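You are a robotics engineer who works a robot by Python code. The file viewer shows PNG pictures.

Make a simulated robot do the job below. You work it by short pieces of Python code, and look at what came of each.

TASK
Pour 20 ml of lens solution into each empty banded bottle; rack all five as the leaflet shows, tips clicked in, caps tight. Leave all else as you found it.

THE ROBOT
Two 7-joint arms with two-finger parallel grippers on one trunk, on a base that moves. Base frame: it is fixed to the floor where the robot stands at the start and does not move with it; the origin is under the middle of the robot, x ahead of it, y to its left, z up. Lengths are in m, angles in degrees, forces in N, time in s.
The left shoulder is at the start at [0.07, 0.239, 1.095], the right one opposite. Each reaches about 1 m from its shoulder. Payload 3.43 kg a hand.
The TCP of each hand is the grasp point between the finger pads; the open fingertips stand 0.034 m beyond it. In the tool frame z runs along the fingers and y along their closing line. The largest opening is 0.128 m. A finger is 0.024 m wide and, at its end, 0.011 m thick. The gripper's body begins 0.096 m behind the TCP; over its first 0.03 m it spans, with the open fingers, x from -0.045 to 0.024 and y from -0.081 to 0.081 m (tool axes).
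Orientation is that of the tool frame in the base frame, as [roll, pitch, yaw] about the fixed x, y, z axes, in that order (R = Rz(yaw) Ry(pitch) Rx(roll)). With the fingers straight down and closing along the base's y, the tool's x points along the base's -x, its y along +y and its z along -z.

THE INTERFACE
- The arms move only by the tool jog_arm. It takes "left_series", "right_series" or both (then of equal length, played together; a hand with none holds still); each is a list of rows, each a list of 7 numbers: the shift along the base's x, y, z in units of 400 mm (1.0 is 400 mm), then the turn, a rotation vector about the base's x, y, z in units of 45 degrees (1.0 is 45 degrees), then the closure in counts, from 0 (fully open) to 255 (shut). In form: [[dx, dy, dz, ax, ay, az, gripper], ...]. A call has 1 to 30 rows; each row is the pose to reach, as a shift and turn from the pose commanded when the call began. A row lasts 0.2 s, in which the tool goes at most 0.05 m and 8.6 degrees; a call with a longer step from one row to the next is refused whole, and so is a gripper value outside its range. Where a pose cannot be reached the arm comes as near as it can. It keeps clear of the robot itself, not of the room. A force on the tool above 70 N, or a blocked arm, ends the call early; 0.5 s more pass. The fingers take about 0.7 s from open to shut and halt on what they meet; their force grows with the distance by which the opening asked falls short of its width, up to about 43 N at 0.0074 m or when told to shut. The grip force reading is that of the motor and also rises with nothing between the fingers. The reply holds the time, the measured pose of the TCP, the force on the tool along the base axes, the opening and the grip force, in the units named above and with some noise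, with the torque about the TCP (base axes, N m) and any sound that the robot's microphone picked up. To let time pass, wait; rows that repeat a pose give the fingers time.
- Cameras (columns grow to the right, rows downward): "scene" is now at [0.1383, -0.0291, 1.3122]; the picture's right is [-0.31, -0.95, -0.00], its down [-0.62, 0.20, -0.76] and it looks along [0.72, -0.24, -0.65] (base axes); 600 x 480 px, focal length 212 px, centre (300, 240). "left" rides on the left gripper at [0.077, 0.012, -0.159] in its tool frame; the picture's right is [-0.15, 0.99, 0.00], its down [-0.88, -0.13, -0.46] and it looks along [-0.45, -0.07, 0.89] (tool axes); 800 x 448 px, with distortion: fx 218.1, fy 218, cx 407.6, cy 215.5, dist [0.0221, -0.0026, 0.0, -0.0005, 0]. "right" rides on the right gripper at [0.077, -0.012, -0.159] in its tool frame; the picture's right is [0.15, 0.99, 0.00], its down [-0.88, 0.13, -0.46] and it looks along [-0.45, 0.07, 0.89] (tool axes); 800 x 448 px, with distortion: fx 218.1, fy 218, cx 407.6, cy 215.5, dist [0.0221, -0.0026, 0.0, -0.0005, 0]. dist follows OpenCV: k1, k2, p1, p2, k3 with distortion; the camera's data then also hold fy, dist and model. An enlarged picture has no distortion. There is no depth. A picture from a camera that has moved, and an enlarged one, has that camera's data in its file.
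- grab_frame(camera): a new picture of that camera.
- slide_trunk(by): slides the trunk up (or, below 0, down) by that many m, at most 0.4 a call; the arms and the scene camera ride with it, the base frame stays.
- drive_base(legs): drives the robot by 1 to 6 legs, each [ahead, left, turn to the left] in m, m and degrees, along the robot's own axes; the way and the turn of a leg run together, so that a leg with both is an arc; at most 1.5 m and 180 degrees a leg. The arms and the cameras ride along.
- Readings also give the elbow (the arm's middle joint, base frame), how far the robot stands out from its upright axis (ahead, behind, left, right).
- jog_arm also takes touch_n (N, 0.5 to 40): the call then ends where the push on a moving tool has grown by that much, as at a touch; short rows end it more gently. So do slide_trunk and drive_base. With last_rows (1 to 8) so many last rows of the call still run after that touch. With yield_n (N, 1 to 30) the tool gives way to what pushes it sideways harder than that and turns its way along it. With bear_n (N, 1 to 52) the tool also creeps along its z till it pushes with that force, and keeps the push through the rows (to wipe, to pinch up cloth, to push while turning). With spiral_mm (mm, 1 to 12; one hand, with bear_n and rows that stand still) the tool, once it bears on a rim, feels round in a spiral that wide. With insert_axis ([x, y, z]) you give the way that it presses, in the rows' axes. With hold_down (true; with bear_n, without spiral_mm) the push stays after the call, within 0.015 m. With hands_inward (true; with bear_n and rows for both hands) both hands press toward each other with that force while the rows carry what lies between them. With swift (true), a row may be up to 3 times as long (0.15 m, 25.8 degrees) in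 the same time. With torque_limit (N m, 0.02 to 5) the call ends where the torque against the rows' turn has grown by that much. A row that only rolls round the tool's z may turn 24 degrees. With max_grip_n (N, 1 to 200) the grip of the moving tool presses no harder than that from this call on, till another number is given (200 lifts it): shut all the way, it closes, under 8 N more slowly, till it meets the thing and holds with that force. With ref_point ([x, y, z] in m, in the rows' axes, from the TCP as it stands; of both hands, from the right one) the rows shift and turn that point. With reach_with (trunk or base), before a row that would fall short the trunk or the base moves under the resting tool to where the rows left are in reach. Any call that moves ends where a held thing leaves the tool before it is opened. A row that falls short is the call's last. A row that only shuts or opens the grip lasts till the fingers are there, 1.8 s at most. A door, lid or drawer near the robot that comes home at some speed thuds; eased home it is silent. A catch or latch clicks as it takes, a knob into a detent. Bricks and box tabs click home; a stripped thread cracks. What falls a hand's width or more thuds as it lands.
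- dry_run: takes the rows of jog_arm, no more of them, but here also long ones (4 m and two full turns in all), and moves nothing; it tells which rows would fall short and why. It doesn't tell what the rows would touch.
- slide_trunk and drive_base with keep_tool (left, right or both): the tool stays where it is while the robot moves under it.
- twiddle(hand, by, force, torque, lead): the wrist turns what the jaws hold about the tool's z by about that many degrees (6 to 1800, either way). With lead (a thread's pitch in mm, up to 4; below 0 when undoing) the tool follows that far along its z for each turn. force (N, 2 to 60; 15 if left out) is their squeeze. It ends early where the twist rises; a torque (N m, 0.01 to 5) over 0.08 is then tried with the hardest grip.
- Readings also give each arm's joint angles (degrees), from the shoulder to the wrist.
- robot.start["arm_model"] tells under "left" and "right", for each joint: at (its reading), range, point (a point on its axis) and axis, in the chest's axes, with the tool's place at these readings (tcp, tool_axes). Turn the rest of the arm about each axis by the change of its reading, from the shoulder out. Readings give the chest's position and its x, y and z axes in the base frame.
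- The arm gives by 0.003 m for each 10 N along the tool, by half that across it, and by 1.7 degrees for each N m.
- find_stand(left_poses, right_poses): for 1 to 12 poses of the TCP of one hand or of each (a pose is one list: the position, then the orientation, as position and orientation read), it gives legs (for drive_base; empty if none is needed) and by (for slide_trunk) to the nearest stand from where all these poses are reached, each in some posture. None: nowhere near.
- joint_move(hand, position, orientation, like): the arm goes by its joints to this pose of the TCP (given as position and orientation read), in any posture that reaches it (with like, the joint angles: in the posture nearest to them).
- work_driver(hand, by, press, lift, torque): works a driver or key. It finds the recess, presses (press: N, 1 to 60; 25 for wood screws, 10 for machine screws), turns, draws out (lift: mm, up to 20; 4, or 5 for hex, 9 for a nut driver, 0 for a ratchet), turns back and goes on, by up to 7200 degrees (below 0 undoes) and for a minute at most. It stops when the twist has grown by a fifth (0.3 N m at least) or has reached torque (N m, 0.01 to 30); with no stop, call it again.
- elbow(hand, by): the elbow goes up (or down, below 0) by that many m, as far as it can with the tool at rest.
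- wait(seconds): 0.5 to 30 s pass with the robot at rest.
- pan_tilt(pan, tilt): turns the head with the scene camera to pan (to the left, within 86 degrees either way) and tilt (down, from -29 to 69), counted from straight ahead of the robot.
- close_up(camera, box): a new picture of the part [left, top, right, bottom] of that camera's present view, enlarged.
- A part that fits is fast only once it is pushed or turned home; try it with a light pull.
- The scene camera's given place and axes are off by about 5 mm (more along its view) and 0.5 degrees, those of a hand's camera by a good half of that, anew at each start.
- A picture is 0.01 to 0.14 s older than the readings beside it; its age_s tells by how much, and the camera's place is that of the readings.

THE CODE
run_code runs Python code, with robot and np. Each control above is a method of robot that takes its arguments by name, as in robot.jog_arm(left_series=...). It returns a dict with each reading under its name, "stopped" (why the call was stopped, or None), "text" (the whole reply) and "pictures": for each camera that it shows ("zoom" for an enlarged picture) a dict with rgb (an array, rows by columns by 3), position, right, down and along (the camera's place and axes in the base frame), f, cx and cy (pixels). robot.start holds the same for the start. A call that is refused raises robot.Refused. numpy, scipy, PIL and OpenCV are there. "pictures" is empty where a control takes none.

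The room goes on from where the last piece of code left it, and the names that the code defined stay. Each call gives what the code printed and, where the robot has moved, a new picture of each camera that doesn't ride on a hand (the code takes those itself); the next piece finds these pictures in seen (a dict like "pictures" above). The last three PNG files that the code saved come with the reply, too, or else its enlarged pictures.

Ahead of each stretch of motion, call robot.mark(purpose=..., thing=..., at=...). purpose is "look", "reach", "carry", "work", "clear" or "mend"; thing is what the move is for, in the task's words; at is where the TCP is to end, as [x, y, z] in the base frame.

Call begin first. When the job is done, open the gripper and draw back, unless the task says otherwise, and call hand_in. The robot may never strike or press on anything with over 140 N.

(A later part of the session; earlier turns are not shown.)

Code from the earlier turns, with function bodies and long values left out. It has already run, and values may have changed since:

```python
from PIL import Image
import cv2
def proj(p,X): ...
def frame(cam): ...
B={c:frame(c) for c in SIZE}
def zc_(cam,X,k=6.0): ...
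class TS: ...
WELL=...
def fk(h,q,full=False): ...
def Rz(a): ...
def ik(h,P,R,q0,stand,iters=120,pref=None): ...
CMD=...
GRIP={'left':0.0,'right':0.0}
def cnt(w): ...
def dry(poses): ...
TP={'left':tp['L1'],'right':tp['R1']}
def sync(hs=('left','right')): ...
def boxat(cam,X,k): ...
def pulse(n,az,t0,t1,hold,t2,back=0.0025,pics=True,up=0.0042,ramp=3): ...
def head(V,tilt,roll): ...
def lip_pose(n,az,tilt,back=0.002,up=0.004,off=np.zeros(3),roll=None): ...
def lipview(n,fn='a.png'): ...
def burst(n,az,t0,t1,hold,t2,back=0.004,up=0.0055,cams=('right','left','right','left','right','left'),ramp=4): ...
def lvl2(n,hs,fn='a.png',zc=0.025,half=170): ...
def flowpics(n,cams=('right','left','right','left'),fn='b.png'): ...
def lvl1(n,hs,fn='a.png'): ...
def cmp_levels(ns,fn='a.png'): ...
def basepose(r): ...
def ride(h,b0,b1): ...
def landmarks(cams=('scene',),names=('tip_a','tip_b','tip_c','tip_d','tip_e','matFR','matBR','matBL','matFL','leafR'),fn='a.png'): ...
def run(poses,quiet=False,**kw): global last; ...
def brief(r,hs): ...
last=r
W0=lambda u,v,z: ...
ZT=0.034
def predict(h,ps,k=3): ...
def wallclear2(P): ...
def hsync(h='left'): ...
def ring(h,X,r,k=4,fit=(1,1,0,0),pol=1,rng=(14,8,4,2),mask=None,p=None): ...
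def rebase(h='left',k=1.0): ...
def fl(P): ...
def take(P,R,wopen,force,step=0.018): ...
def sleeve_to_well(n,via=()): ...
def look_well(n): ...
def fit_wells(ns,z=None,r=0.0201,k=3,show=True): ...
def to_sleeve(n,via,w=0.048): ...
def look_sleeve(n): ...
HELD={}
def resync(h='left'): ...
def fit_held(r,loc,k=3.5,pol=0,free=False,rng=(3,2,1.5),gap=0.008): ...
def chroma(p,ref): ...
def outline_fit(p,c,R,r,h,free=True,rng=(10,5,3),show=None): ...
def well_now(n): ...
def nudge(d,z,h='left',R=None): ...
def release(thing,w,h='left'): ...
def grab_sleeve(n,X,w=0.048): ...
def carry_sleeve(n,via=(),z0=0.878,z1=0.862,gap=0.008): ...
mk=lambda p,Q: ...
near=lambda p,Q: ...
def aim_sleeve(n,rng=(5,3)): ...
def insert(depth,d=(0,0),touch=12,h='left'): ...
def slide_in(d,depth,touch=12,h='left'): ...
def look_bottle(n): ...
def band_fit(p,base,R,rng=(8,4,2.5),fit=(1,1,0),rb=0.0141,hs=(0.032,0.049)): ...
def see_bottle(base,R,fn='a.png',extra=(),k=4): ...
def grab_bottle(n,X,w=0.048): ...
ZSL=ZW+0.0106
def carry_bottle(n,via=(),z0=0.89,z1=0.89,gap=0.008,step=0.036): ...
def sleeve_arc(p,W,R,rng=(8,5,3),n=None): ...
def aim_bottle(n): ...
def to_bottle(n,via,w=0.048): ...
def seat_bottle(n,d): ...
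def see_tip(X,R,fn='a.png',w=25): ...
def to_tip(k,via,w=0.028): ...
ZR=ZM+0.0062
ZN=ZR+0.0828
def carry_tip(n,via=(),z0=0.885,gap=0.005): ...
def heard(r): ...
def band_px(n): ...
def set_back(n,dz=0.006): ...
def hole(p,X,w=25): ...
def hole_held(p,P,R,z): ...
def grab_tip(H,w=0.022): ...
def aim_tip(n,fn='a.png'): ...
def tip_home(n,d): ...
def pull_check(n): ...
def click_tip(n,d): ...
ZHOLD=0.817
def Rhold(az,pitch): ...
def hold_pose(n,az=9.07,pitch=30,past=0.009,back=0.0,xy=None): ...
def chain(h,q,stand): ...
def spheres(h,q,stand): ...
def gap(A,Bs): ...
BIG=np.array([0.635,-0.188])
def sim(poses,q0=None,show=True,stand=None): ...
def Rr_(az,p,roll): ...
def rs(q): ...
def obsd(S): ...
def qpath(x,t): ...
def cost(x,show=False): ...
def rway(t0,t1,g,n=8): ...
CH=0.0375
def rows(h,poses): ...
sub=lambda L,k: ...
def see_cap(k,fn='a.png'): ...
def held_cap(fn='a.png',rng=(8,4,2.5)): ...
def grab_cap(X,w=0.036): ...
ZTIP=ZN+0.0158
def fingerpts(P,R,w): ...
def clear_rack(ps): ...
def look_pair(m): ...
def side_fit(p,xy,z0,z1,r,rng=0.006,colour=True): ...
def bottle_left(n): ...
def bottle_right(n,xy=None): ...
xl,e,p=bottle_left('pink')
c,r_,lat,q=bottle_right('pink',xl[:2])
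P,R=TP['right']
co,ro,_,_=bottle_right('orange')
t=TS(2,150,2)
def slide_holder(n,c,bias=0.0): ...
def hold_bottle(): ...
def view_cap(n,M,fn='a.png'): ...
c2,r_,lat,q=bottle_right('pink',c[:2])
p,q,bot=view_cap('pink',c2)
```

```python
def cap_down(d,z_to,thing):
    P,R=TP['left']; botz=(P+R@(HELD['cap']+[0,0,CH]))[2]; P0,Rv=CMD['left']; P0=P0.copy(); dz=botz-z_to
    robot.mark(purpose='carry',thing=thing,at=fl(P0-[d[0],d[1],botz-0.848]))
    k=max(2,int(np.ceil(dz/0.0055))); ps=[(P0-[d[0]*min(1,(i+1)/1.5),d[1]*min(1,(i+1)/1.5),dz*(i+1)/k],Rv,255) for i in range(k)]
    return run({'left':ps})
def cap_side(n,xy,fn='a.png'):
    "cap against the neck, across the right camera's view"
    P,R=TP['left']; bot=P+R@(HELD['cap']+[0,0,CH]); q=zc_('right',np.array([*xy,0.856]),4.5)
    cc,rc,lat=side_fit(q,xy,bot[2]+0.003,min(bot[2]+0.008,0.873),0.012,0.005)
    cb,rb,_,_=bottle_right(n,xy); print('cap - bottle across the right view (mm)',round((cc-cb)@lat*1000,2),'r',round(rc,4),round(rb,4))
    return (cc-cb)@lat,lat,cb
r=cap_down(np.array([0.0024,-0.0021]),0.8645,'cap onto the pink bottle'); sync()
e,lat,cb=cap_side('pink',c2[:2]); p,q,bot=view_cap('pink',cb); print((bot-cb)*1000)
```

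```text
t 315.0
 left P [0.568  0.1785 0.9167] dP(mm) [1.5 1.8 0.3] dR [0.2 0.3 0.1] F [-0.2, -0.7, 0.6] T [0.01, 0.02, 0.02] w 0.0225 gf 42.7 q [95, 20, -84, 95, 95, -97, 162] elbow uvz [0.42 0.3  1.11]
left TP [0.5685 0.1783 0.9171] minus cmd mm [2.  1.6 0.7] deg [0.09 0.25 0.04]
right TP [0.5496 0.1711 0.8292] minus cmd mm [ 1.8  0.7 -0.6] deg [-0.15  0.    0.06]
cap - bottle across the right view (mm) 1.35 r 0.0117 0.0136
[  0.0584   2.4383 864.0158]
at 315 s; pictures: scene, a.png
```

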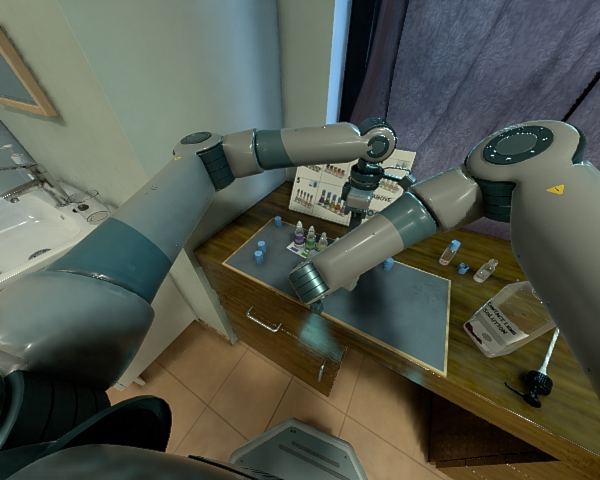

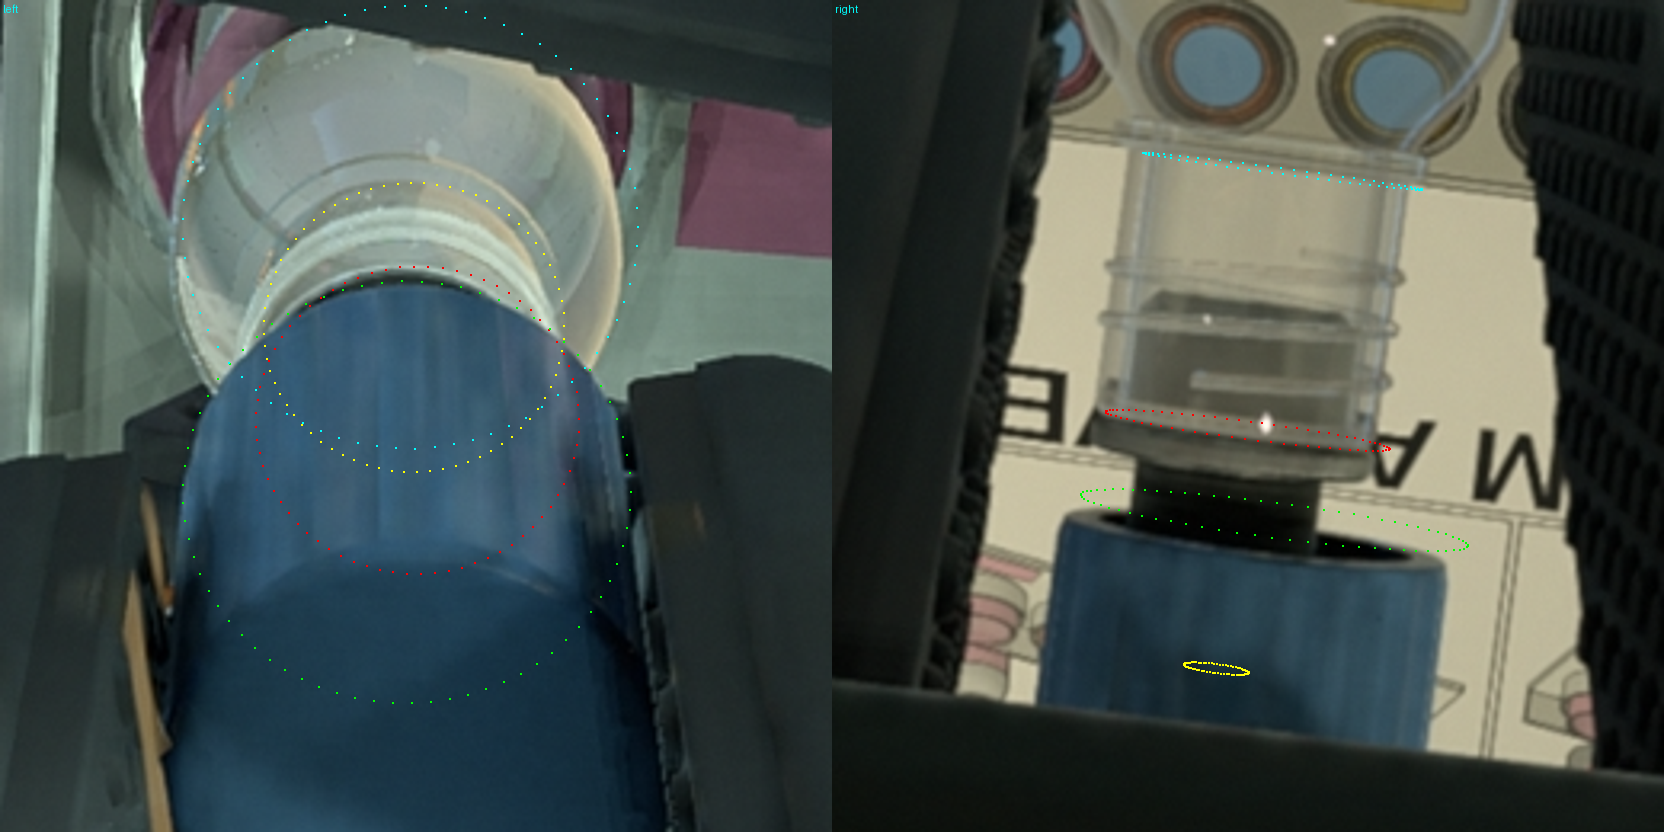

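```python
def nozzle_side(xy,z0=0.8615,z1=0.8660):
    q=zc_('right',np.array([*xy,0.858]),4.5); c,r,lat=side_fit(q,xy,z0,z1,0.0058,0.003,colour=False)
    P,R=TP['right']; HELD['noz']=R.T@(np.array([*c[:2],0.864])-P); print('nozzle in right tool',(HELD['noz']*1000).round(2),'r',round(r,4)); return c
def cap_side():
    P,R=TP['left']; bot=P+R@(HELD['cap']+[0,0,CH]); Pr,Rr=TP['right']; N=Pr+Rr@HELD['noz']; q=zc_('right',N-[0,0,0.006],4.5)
    cc,rc,lat=side_fit(q,N[:2],bot[2]+0.004,min(bot[2]+0.009,0.873),0.0118,0.004); e=(cc-N)@lat
    print('cap - nozzle across the right view (mm)',round(e*1000,2),'r',round(rc,4),'lat',lat.round(2)); return e,lat,N
nozzle_side(cb[:2],0.8615,0.8632); e,lat,N=cap_side()
P0,Rv=CMD['left']; P0=P0.copy(); d=np.array([0.0003,-0.0019,0])
r=run({'left':[(P0+d*0.7-[0,0,0.0005],Rv,255),(P0+d-[0,0,0.0015],Rv,255)]}); sync(); e,lat,N=cap_side(); p,q,bot=view_cap('pink',N); print((bot-N)*1000)
```

```text
nozzle in right tool [-39.85  -0.06  -1.18] r 0.0056
cap - nozzle across the right view (mm) 2.2 r 0.0117 lat [-0.24  0.97  0.  ]
t 315.9
 left P [0.5673 0.1738 0.9144] dP(mm) [ 0.5 -1.  -0.5] dR [0.2 0.3 0.1] F [0.4, 0.3, -0.1] T [-0.02, -0.02, 0.03] w 0.0225 gf 43.0 q [94, 20, -84, 95, 95, -97, 162] elbow uvz [0.42 0.3  1.11]
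left TP [0.5674 0.1742 0.9149] minus cmd mm [ 0.6 -0.6 -0.1] deg [0.1  0.22 0.11]
right TP [0.5496 0.171  0.8292] minus cmd mm [ 1.8  0.6 -0.6] deg [-0.15  0.    0.07]
cap - nozzle across the right view (mm) -0.4 r 0.0118 lat [-0.24  0.97  0.  ]
[-1.2276 -0.7079 -2.223 ]
at 316 s; pictures: scene, a.png
```

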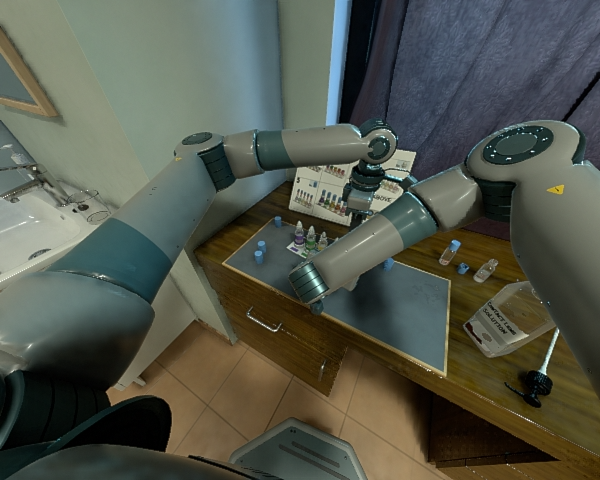

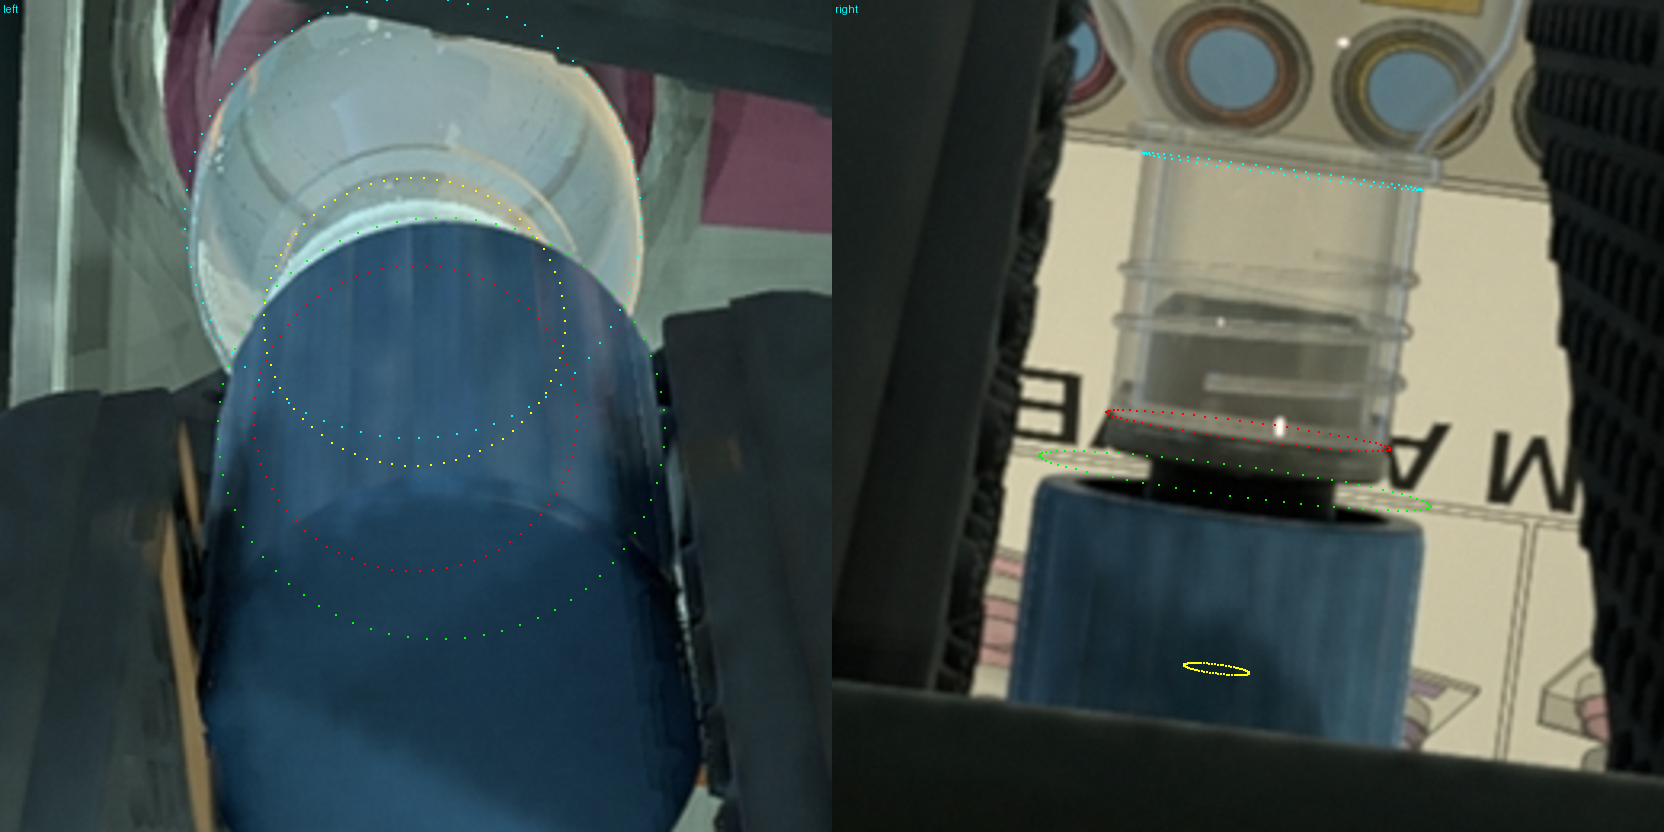

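```python
def capz(): 
    P,R=TP['left']; return (P+R@(HELD['cap']+[0,0,CH]))[2]
r=insert(0.020,(-0.0005,-0.0004),touch=4); sync(); print('cap bottom under the mouth',round(ZN-capz(),4),heard(r))
e,lat,N=cap_side(); p,q,bot=view_cap('pink',N); print(last['right_wrist_force'],last['left_wrist_force'])
```

```text
t 317.9 STOP: stopped in row 6 (left hand): the force on the tool changed by as much as was asked; the commanded pose now lies on the row's line, as far along as the tool got
 left P [0.5677 0.1756 0.8968] dP(mm) [0.4 0.4 0.1] dR [0.1 0.1 0. ] F [0.2, 0.1, 0.3] T [0.01, -0.03, 0.0] w 0.0225 gf 42.8 q [93, 20, -85, 95, 93, -96, 162] elbow uvz [0.42 0.3  1.1 ]
  * stopped in row 6 (left hand): the force on the tool changed by as much as was asked; the commanded pose now lies on the row's line, as far along as the tool got
left TP [0.568  0.1756 0.8975] minus cmd mm [0.7 0.4 0.8] deg [0.03 0.21 0.06]
right TP [0.5495 0.171  0.8291] minus cmd mm [ 1.7  0.5 -0.7] deg [-0.16  0.    0.11]
cap bottom under the mouth 0.0132 []
cap - nozzle across the right view (mm) -0.0 r 0.0116 lat [-0.24  0.97  0.  ]
[-0.1, 1.0, -0.1] [0.2, 0.1, 0.3]
at 318 s; pictures: scene, a.png
```

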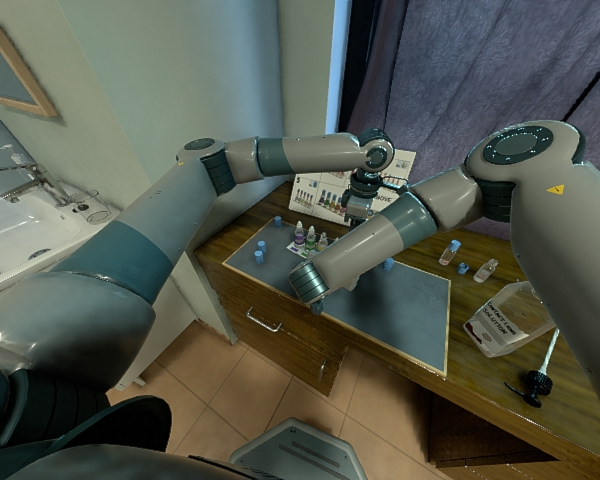

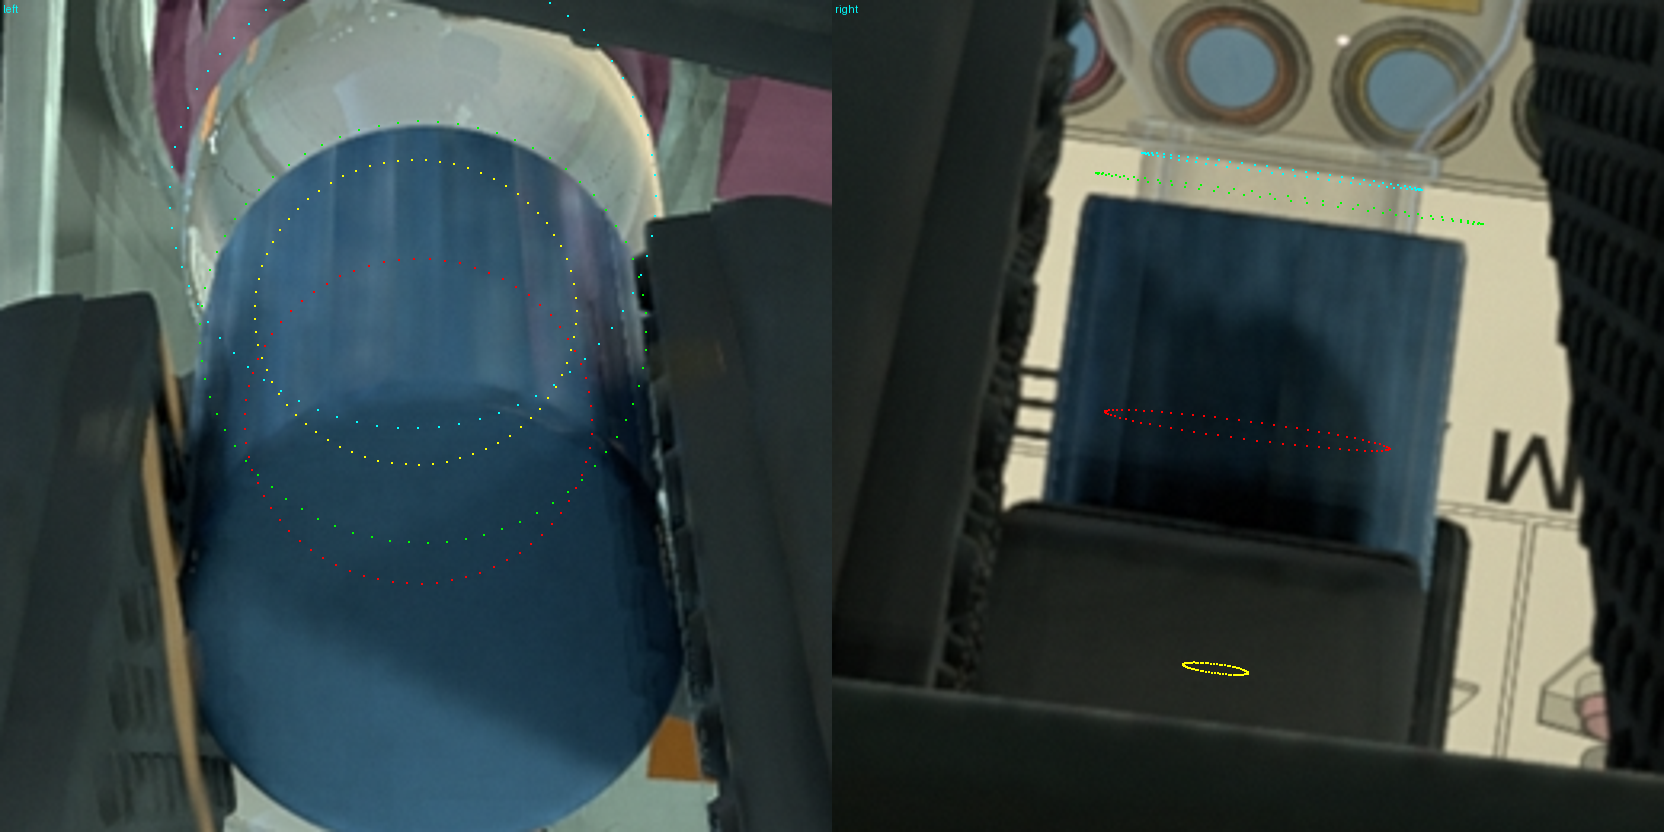

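```python
def turn_rows(steps):
    P,R=CMD['left']; return [(P.copy(),Rz(-a)@R,255) for a in np.cumsum(steps)]
def turn_gap():
    st=(0.0439,-0.1212,25.9,last['chest position'][2]-1.0935); SR=spheres('right',np.array(last['right_joint angles']),st); q=np.array(last['left_joint angles']); g=[]
    for j7 in range(170,-171,-20): q[6]=j7; g.append(gap(spheres('left',q,st),SR)[0])
    return np.round(g,3)
print(turn_gap()); print([l for l in last['text'].split('\n') if 'allow' in l])
steps=[12]+[22]*10+[16,12]+[8]*8; print(sum(steps)); dry({'left':turn_rows(steps)})
```

```text
[0.066 0.042 0.025 0.018 0.027 0.041 0.065 0.078 0.071 0.067 0.067 0.072 0.079 0.082 0.08  0.072 0.067 0.067]
["left joints allow a turn about the tool's z of: [330.0, -10.0]"]
324
every row is in reach
at 318 s; pictures: scene
```

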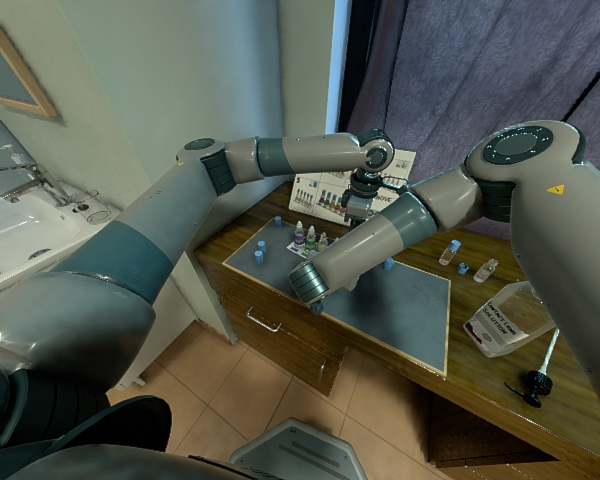

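```python
B['scene']=frame('scene'); P,R=TP['left']; Xc=P+R@[0.06,0,-0.17]; q=zc_('scene',Xc,3)
im=Image.fromarray(np.asarray(q['rgb']).astype('uint8')).resize((1200,960)); from PIL import ImageDraw; dr=ImageDraw.Draw(im)
st=(0.0439,-0.1212,25.9,last['chest position'][2]-1.0935)
for h in ('left','right'):
    for a,rr in spheres(h,np.array(last[h+'_joint angles']),st)[8:]:
        dep=(a-q['position'])@q['along']
        if dep<0.15: continue
        u=proj(q,a[None])[0]*2; k=rr*q['f']/dep*2; dr.ellipse([u[0]-k,u[1]-k,u[0]+k,u[1]+k],outline='red' if h=='left' else 'yellow')
im.save('a.png')
```

```text
at 318 s; pictures: a.png
```

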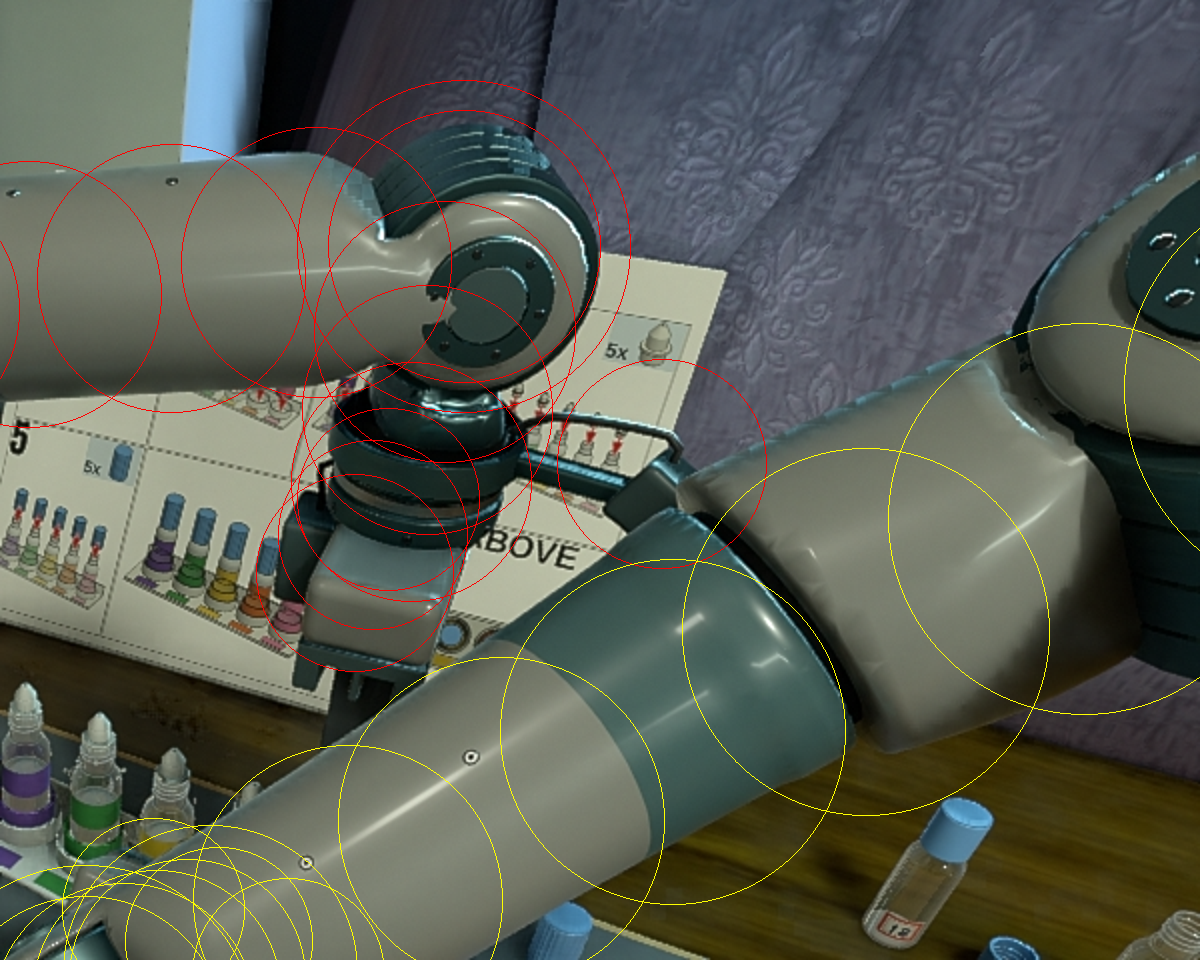

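```python
def spheres(h,q,stand):
    p,R,pts=chain(h,q,stand); S=[]
    seg=lambda a,b,r,n=8:[(a+(b-a)*t,r) for t in np.linspace(0,1,n)]
    ax=(pts[5]-pts[4])/np.linalg.norm(pts[5]-pts[4])
    S+=seg(pts[1],pts[3],0.06)+seg(pts[4]-ax*0.07,pts[5],0.042,12)+[(pts[5],0.052)]+seg(pts[5],p-R[:,2]*0.15,0.04,4)
    sy=0.012 if h=='left' else -0.012
    S+=[(p+R@[-0.01,y,-0.125],0.037) for y in (-0.03,0,0.03)]+[(p+R@[0.085,sy,-0.172],0.027)]
    return S
print(turn_gap())
im=Image.fromarray(np.asarray(q['rgb']).astype('uint8')).resize((1200,960)); dr=ImageDraw.Draw(im)
for h in ('left','right'):
    for a,rr in spheres(h,np.array(last[h+'_joint angles']),st)[8:]:
        dep=(a-q['position'])@q['along']
        if dep<0.15: continue
        u=proj(q,a[None])[0]*2; k=rr*q['f']/dep*2; dr.ellipse([u[0]-k,u[1]-k,u[0]+k,u[1]+k],outline='red' if h=='left' else 'yellow')
im.save('a.png')
```

```text
[0.056 0.031 0.012 0.005 0.014 0.034 0.059 0.065 0.058 0.055 0.057 0.062 0.07  0.072 0.066 0.059 0.055 0.056]
at 318 s; pictures: a.png
```

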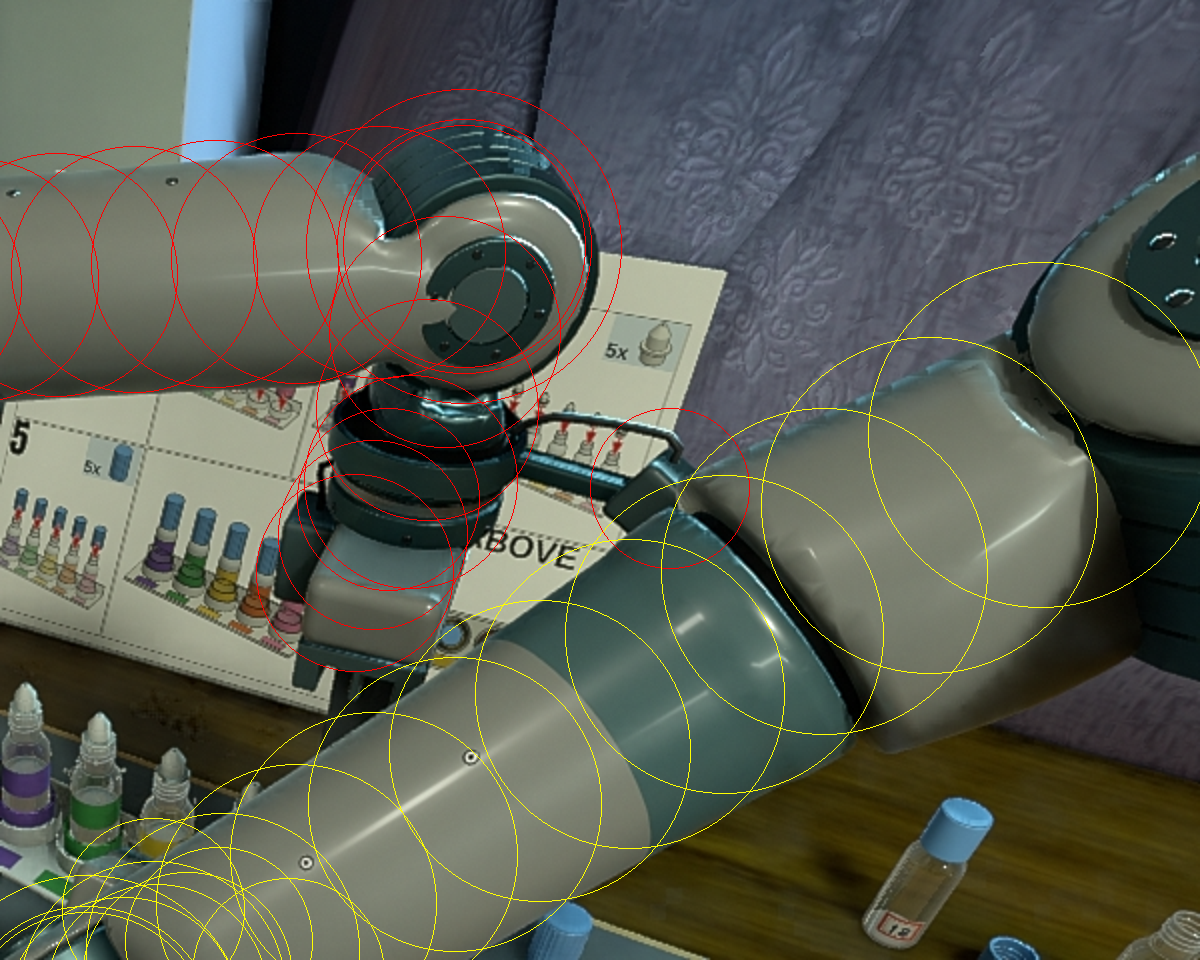

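```python
def selfmotion(h,q,P,R,stand,sg,n=14,step=3.0):
    bx,by,hd,dz=stand; out=[]; q=np.array(q,float); prev=None
    for i in range(n):
        p,Rr,pts,ax=fk(h,q,True); J=np.r_[np.cross(ax,p-pts).T,0.3*ax.T]; v=np.linalg.svd(J)[2][-1]
        if prev is None: v=v*np.sign(fk(h,q+v,True)[2][3][2]-pts[3][2])*sg
        else: v=v*np.sign(v@prev)
        prev=v; q=q+v*step*2; q,e,el=ik(h,P,R,q,stand,10); out.append((q.copy(),el,e))
    return out
qr=np.array(last['right_joint angles']); P,R=TP['right']
for sg in (1,-1):
    for q_,el,e in selfmotion('right',qr,P,R,st,sg,n=12 if sg<0 else 6):
        SR=spheres('right',q_,st); ql=np.array(last['left_joint angles']); g=[]
        for j7 in range(170,-171,-20): ql[6]=j7; g.append(gap(spheres('left',ql,st),SR)[0])
        db=min(np.hypot(max(0,np.linalg.norm(a[:2]-BIG)-0.055),max(0,a[2]-0.974))-r for a,r in SR)
        print(sg,q_.round(0),el.round(3),'e %.4f gap %.3f big %.3f'%(e,min(g),db))
print(last['right_elbow'])
```

```text
1 [ 107.  -10. -127.  114.   52.  -94.  148.] [ 0.531 -0.036  1.182] e 0.0000 gap 0.006 big 0.174
1 [ 110.  -12. -130.  114.   54.  -91.  150.] [ 0.518 -0.027  1.198] e 0.0000 gap 0.009 big 0.191
1 [ 112.  -15. -132.  114.   56.  -88.  153.] [ 0.503 -0.019  1.212] e 0.0000 gap 0.014 big 0.207
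1 [ 115.  -17. -134.  114.   57.  -84.  155.] [ 0.487 -0.01   1.226] e 0.0000 gap 0.018 big 0.223
1 [ 117.  -19. -137.  114.   59.  -81.  157.] [ 0.47  -0.     1.238] e 0.0000 gap 0.023 big 0.239
1 [ 119.  -22. -139.  114.   60.  -77.  159.] [0.451 0.009 1.249] e 0.0000 gap 0.030 big 0.252
-1 [ 102.   -7. -122.  114.   48. -100.  143.] [ 0.554 -0.053  1.148] e 0.0000 gap 0.007 big 0.136
-1 [  99.   -5. -120.  114.   46. -103.  140.] [ 0.563 -0.061  1.13 ] e 0.0000 gap 0.012 big 0.118
-1 [  96.   -4. -117.  114.   44. -106.  137.] [ 0.57  -0.069  1.112] e 0.0000 gap 0.016 big 0.100
-1 [  94.   -2. -115.  114.   41. -108.  135.] [ 0.576 -0.076  1.093] e 0.0000 gap 0.023 big 0.079
-1 [  91.   -1. -112.  114.   39. -111.  132.] [ 0.581 -0.083  1.074] e 0.0000 gap 0.032 big 0.059
-1 [  88.   -0. -110.  114.   36. -113.  129.] [ 0.584 -0.089  1.056] e 0.0000 gap 0.040 big 0.039
-1 [  86.    1. -107.  114.   33. -115.  125.] [ 0.586 -0.095  1.037] e 0.0000 gap 0.049 big 0.021
-1 [  85.    1. -107.  114.   33. -115.  125.] [ 0.586 -0.096  1.034] e 0.0000 gap 0.051 big 0.018
-1 [  85.    1. -107.  114.   33. -115.  125.] [ 0.586 -0.096  1.034] e 0.0000 gap 0.051 big 0.018
-1 [  85.    1. -107.  114.   33. -115.  125.] [ 0.586 -0.096  1.034] e 0.0000 gap 0.051 big 0.018
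-1 [  85.    1. -107.  114.   33. -115.  125.] [ 0.586 -0.096  1.034] e 0.0000 gap 0.051 big 0.018
-1 [  85.    1. -107.  114.   33. -115.  125.] [ 0.586 -0.096  1.034] e 0.0000 gap 0.051 big 0.018
[0.5433, -0.0484, 1.1663]
at 318 s; pictures: none, as the robot has not moved
```

```python
robot.mark(purpose='work',thing='hold the pink bottle, elbow out of the turning hand\'s way',at=fl(TP['right'][0]))
r=robot.elbow(hand='right',by=-0.085); last=r; brief(r,['left','right']); sync(); print(turn_gap())
e,lat,N=cap_side(); p,q,bot=view_cap('pink',N)
```

```text
t 318.9
 left P [0.5697 0.1757 0.8984] dP(mm) [2.4 0.5 1.7] dR [0.2 0.2 0. ] F [-0.8, 0.4, -0.5] T [0.02, 0.05, -0.01] w 0.0225 gf 43.0 q [94, 20, -85, 95, 94, -96, 162] elbow uvz [0.42 0.3  1.1 ]
 right P [0.5511 0.1706 0.8294] dP(mm) [ 3.3  0.1 -0.5] dR [-0.1 -0.  -0.1] F [1.2, 0.7, -0.5] T [0.0, 0.03, 0.05] w 0.0263 gf 43.3 q [94, -2, -114, 115, 42, -109, 134] elbow uvz [ 0.53 -0.24  1.09]
left TP [0.5697 0.1759 0.8985] minus cmd mm [2.4 0.7 1.7] deg [0.18 0.22 0.06]
right TP [0.5501 0.1708 0.8293] minus cmd mm [ 2.2  0.4 -0.6] deg [-0.1   0.06 -0.04]
[0.052 0.032 0.022 0.024 0.036 0.054 0.066 0.059 0.054 0.053 0.056 0.063 0.072 0.068 0.06  0.055 0.053 0.056]
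cap - nozzle across the right view (mm) -0.05 r 0.0116 lat [-0.24  0.97  0.  ]
at 319 s; pictures: scene, a.png
```

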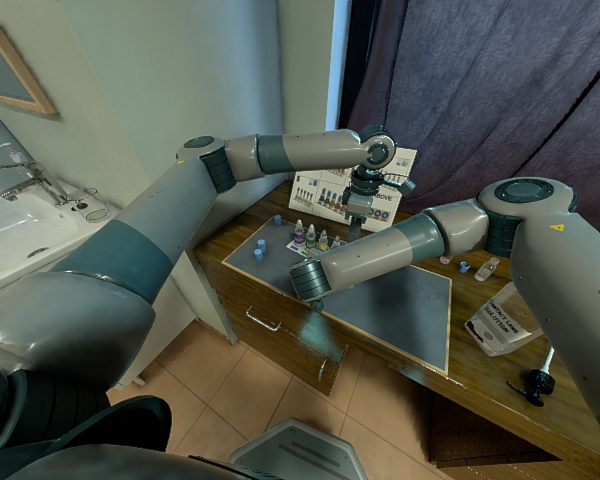

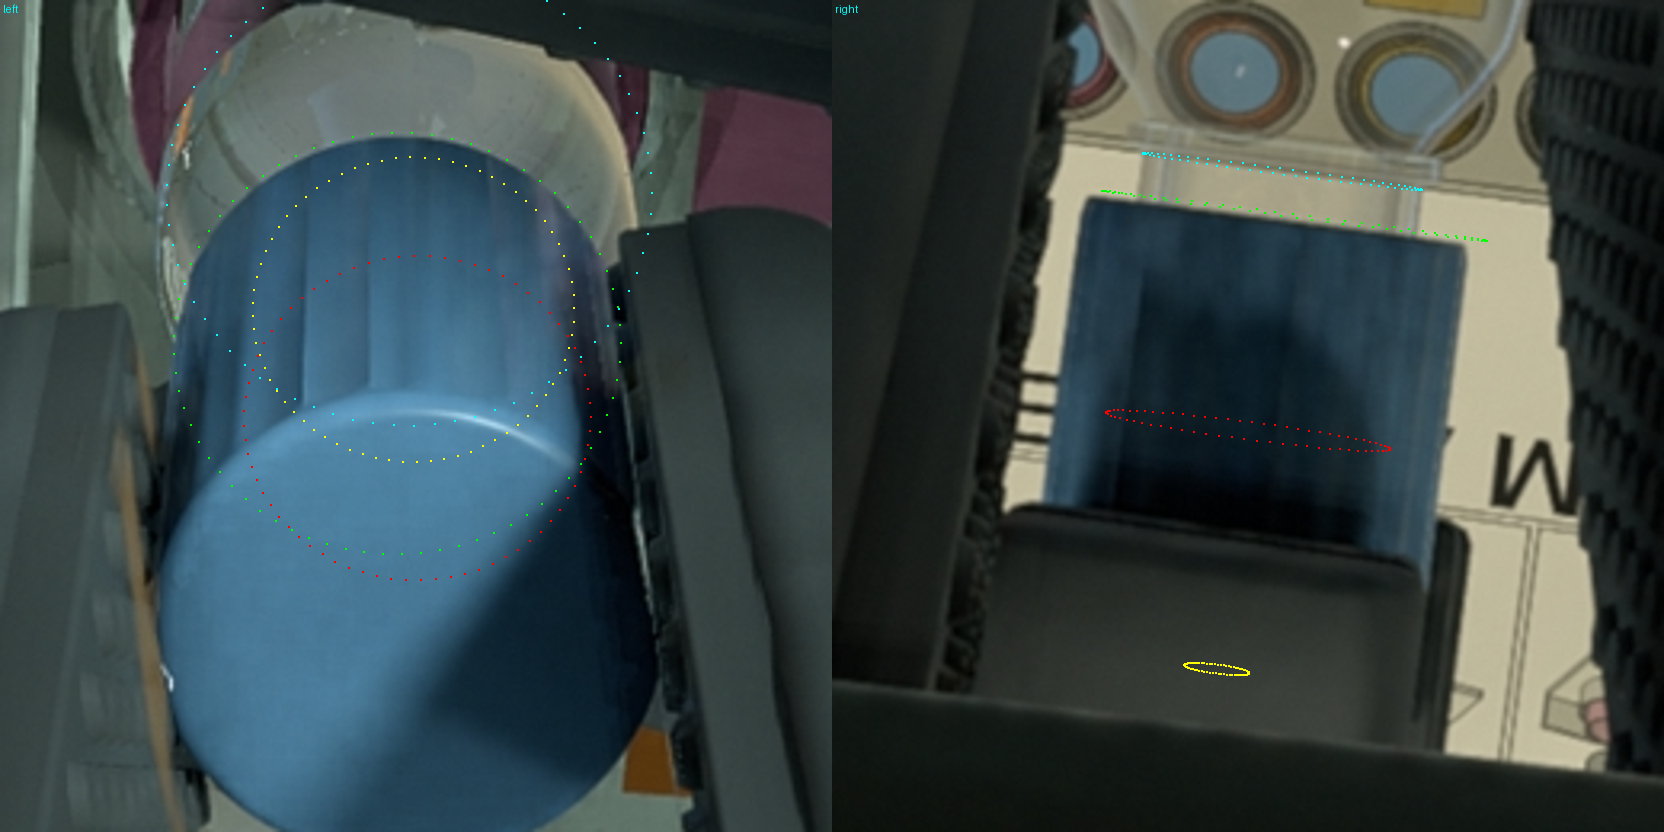

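```python
def yaw_now(): return last['left_joint angles'][6]
def cap_gap(fn=None):
    "height of the cap's lower edge in the right hand's frame (mm), for comparing before and after"
    Pr,Rr=TP['right']; N=Pr+Rr@HELD['noz']; q=zc_('right',N-[0,0,0.02],6); im=np.asarray(q['rgb']).astype('float32')+4
    v=N-q['position']; v[2]=0; v/=np.linalg.norm(v); lat=np.array([-v[1],v[0],0]); zs=np.arange(-0.028,-0.010,0.00005); pr=[]
    for s in np.linspace(-0.006,0.006,9):
        uv=proj(q,N+lat*s-v*np.sqrt(0.0118**2-s*s)+np.outer(zs,[0,0,1])).astype('float32'); c=cv2.remap(im,uv[None,:,0],uv[None,:,1],cv2.INTER_LINEAR)[0]; pr.append((c[:,2]-c[:,0])/c.sum(1))
    b=np.median(pr,0); g=b[10:]-b[:-10]; z=zs[5:-5][g.argmax()]
    if fn: t=TS(1,170,2.5); t.add(q,N-[0,0,0.02],[]); t.save(fn)
    return round(z*1000,2)
g0=cap_gap(); j0=yaw_now()
robot.mark(purpose='work',thing='screw the cap tight on the pink bottle',at=fl(TP['left'][0]-[0,0,0.003]))
r=run({'left':turn_rows(steps)},bear_n=5,torque_limit=0.35); print(r['text']); sync(); print('turned',j0-yaw_now(),'cap edge',g0,cap_gap('a.png'))
```

```text
t 324.4
 left P [0.5683 0.1748 0.8952] dP(mm) [ 1.  -0.4  0. ] dR [0.2 0.3 0.2] F [-1.0, 1.0, 3.6] T [0.05, 0.07, 0.01] w 0.0225 gf 43.3 q [88, 19, -78, 95, 89, -102, -162] elbow uvz [0.43 0.3  1.06]
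t: 324.4
left_position: [0.5683, 0.1748, 0.8952]
left_orientation: [180.0, 0.3, -31.8]
left_wrist_force: [-1.0, 1.0, 3.6]
left_torque: [0.05, 0.07, 0.01]
left_gripper_width: 0.0225
left_grasp_force: 43.3
left_joint angles: [88.2, 19.2, -77.6, 95.3, 89.3, -102.1, -162.1]
left_elbow: [0.3278, 0.405, 1.0645]
right_position: [0.551, 0.1705, 0.8293]
right_orientation: [-179.9, 59.0, -168.9]
right_wrist_force: [-0.1, 0.3, -0.3]
right_torque: [0.02, -0.06, -0.01]
right_gripper_width: 0.0263
right_grasp_force: 43.6
right_joint angles: [94.3, -2.3, -113.6, 114.6, 41.4, -109.1, 134.0]
right_elbow: [0.5749, -0.0809, 1.0879]
left joints allow a turn about the tool's z of: [0.0, -330.0]
trunk travel left (down, up): [-0.55, 0.39]
robot x, y, heading: [0.0439, -0.1212, 25.9]
stands out: [0.67, 0.299, 0.423, 0.304]
chest position: [0.0484, -0.1223, 1.0694]
chest axes: [[0.8992, 0.4375, -0.0043], [-0.4375, 0.8992, -0.0006], [0.0036, 0.0025, 1.0]]
head pan, tilt: [20.1, 42.0]
left TP [0.5681 0.1745 0.8954] minus cmd mm [ 0.8 -0.7  0.2] deg [0.1  0.24 0.19]
right TP [0.5499 0.1707 0.8291] minus cmd mm [ 2.1  0.2 -0.7] deg [-0.01  0.04 -0.03]
turned 323.79999999999995 cap edge -18.05 -21.1
at 324 s; pictures: scene, a.png
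```

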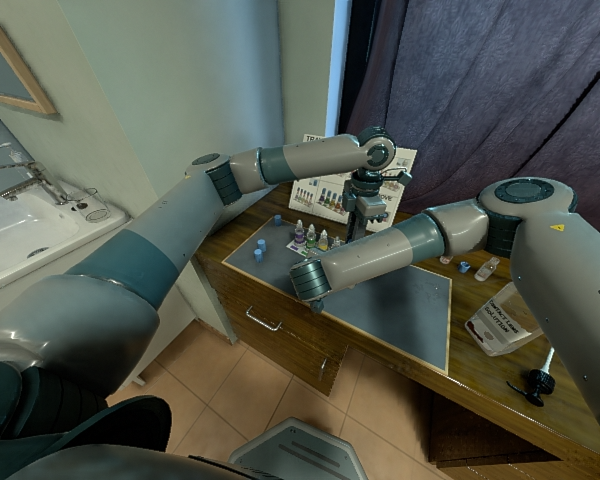

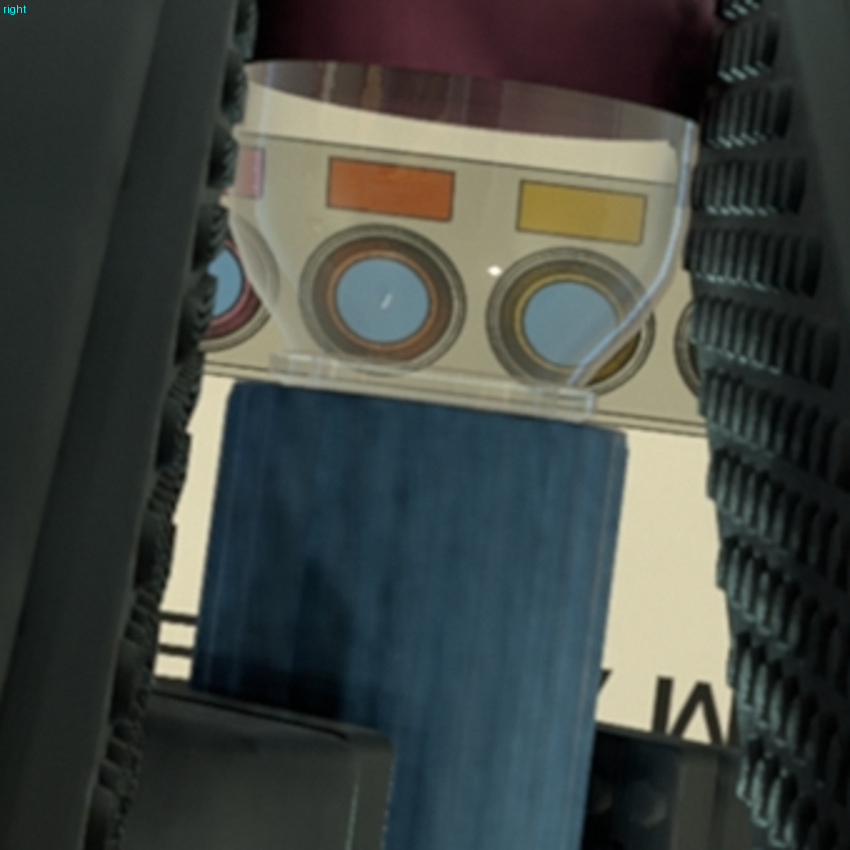

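```python
def regrip(back=80):
    P,R=CMD['left']; P=P.copy(); g=cnt(0.031); st_=[back*f for f in (0.2,0.48,0.76,1.0)]
    return run({'left':[(P,R,g)]+[(P,Rz(a)@R,g) for a in st_]+[(P,Rz(back)@R,255)]*2},max_grip_n=200)
def tighten(total=80,step=6,lim=0.4):
    j0=yaw_now(); r=run({'left':turn_rows([step]*int(total/step))},bear_n=4,torque_limit=lim); sync()
    print('turned',round(j0-yaw_now(),1),'left torque',r['left_torque'],'right torque',r['right_torque'],heard(r),'cap edge',cap_gap('a.png')); return r
r=regrip(); r=tighten()
```

```text
t 327.2
 left P [0.5693 0.1757 0.893 ] dP(mm) [ 2.   0.5 -2.2] dR [-0.3 -0.   0.1] F [0.4, -0.4, -0.27] T [0.02, 0.04, -0.02] w 0.0225 gf 43.2 q [91, 20, -82, 96, 92, -98, -82] elbow uvz [0.42 0.3  1.08]
t 330.4
 left P [0.569  0.1736 0.8922] dP(mm) [ 1.7 -1.6  0. ] dR [-0.3 -0.2  0.1] F [0.9, -3.2, 3.8] T [0.01, -0.08, 0.04] w 0.0225 gf 42.8 q [90, 20, -80, 96, 90, -100, -160] elbow uvz [0.42 0.3  1.07]
left TP [0.5691 0.1744 0.8927] minus cmd mm [ 1.7 -0.8  0.5] deg [-0.36 -0.19  0.15]
right TP [0.5495 0.171  0.8292] minus cmd mm [ 1.7  0.6 -0.7] deg [-0.33 -0.11  0.04]
turned 77.8 left torque [0.01, -0.08, 0.04] right torque [-0.13, -0.06, 0.02] [] cap edge -21.8
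at 330 s; pictures: scene, a.png
```

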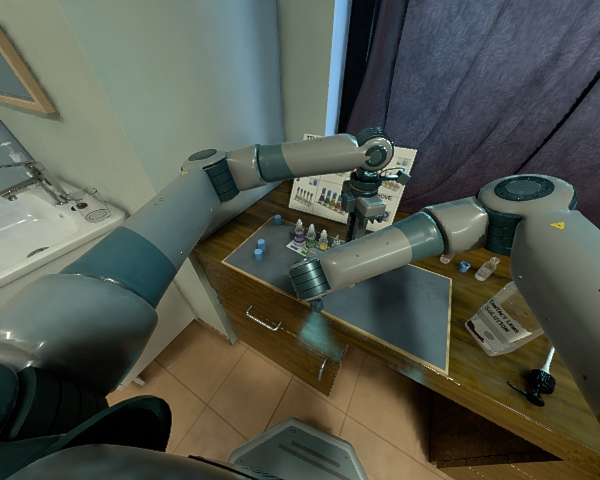

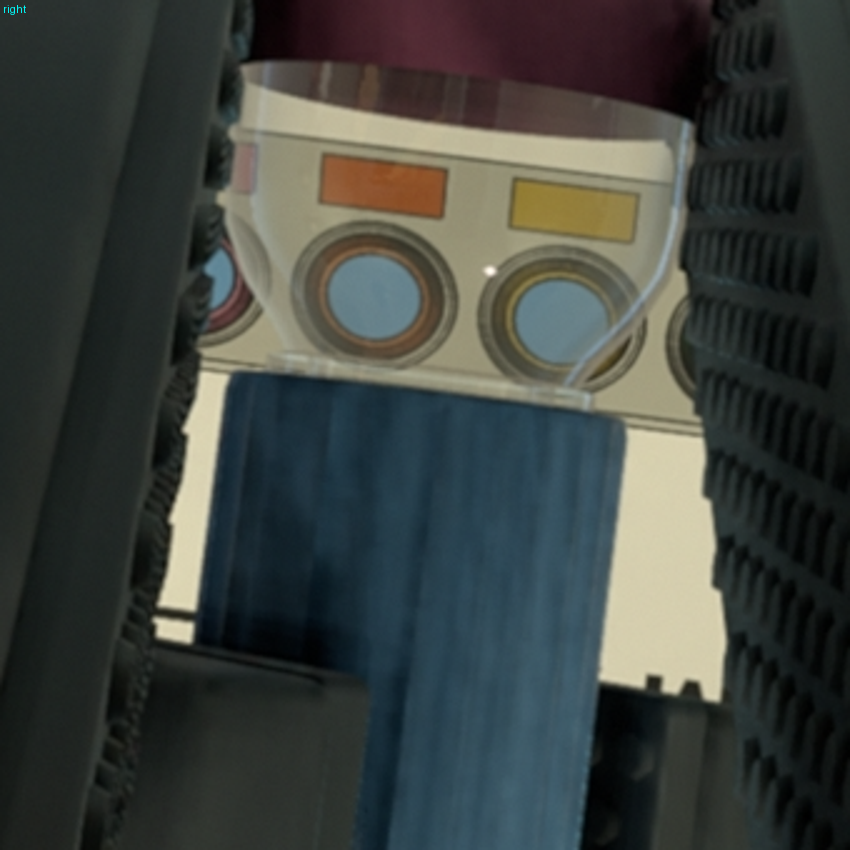

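```python
def regrip(back=180):
    P,R=CMD['left']; P=P.copy(); g=cnt(0.031); k=int(np.ceil(back/23))+1; w_=np.r_[0.5,np.ones(k-2),0.5]; st_=back*np.cumsum(w_)/w_.sum()
    return run({'left':[(P,R,g)]+[(P,Rz(a)@R,g) for a in st_]+[(P,Rz(back)@R,255)]*2},max_grip_n=200)
r=regrip(180); r=tighten(180,9,0.35)
```

```text
t 334.1
 left P [0.5689 0.1744 0.8902] dP(mm) [ 1.6 -0.8 -2. ] dR [-0.2 -0.2  0.2] F [-0.58, -1.36, 0.28] T [-0.02, -0.07, 0.02] w 0.0225 gf 42.9 q [89, 20, -80, 96, 90, -100, 20] elbow uvz [0.42 0.3  1.07]
t 337.9 STOP: stopped in row 16 (left hand): the torque grew by the amount asked; the commanded pose is now the measured one
 left P [0.5687 0.1764 0.8877] dP(mm) [1.4 1.2 0. ] dR [-0.3  0.3  0.1] F [-0.6, 1.0, 1.0] T [0.0, 0.01, -0.39] w 0.0225 gf 42.9 q [88, 20, -78, 95, 89, -101, -114] elbow uvz [0.43 0.3  1.06]
  * stopped in row 16 (left hand): the torque grew by the amount asked; the commanded pose is now the measured one
left TP [0.569  0.176  0.8892] minus cmd mm [1.7 0.8 1.5] deg [-0.35  0.26  0.04]
right TP [0.5502 0.1711 0.8296] minus cmd mm [ 2.4  0.6 -0.3] deg [-0.04  0.27  0.28]
turned 133.7 left torque [0.0, 0.01, -0.39] right torque [0.04, 0.02, 0.42] [] cap edge -22.85
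at 338 s; pictures: scene, a.png
```

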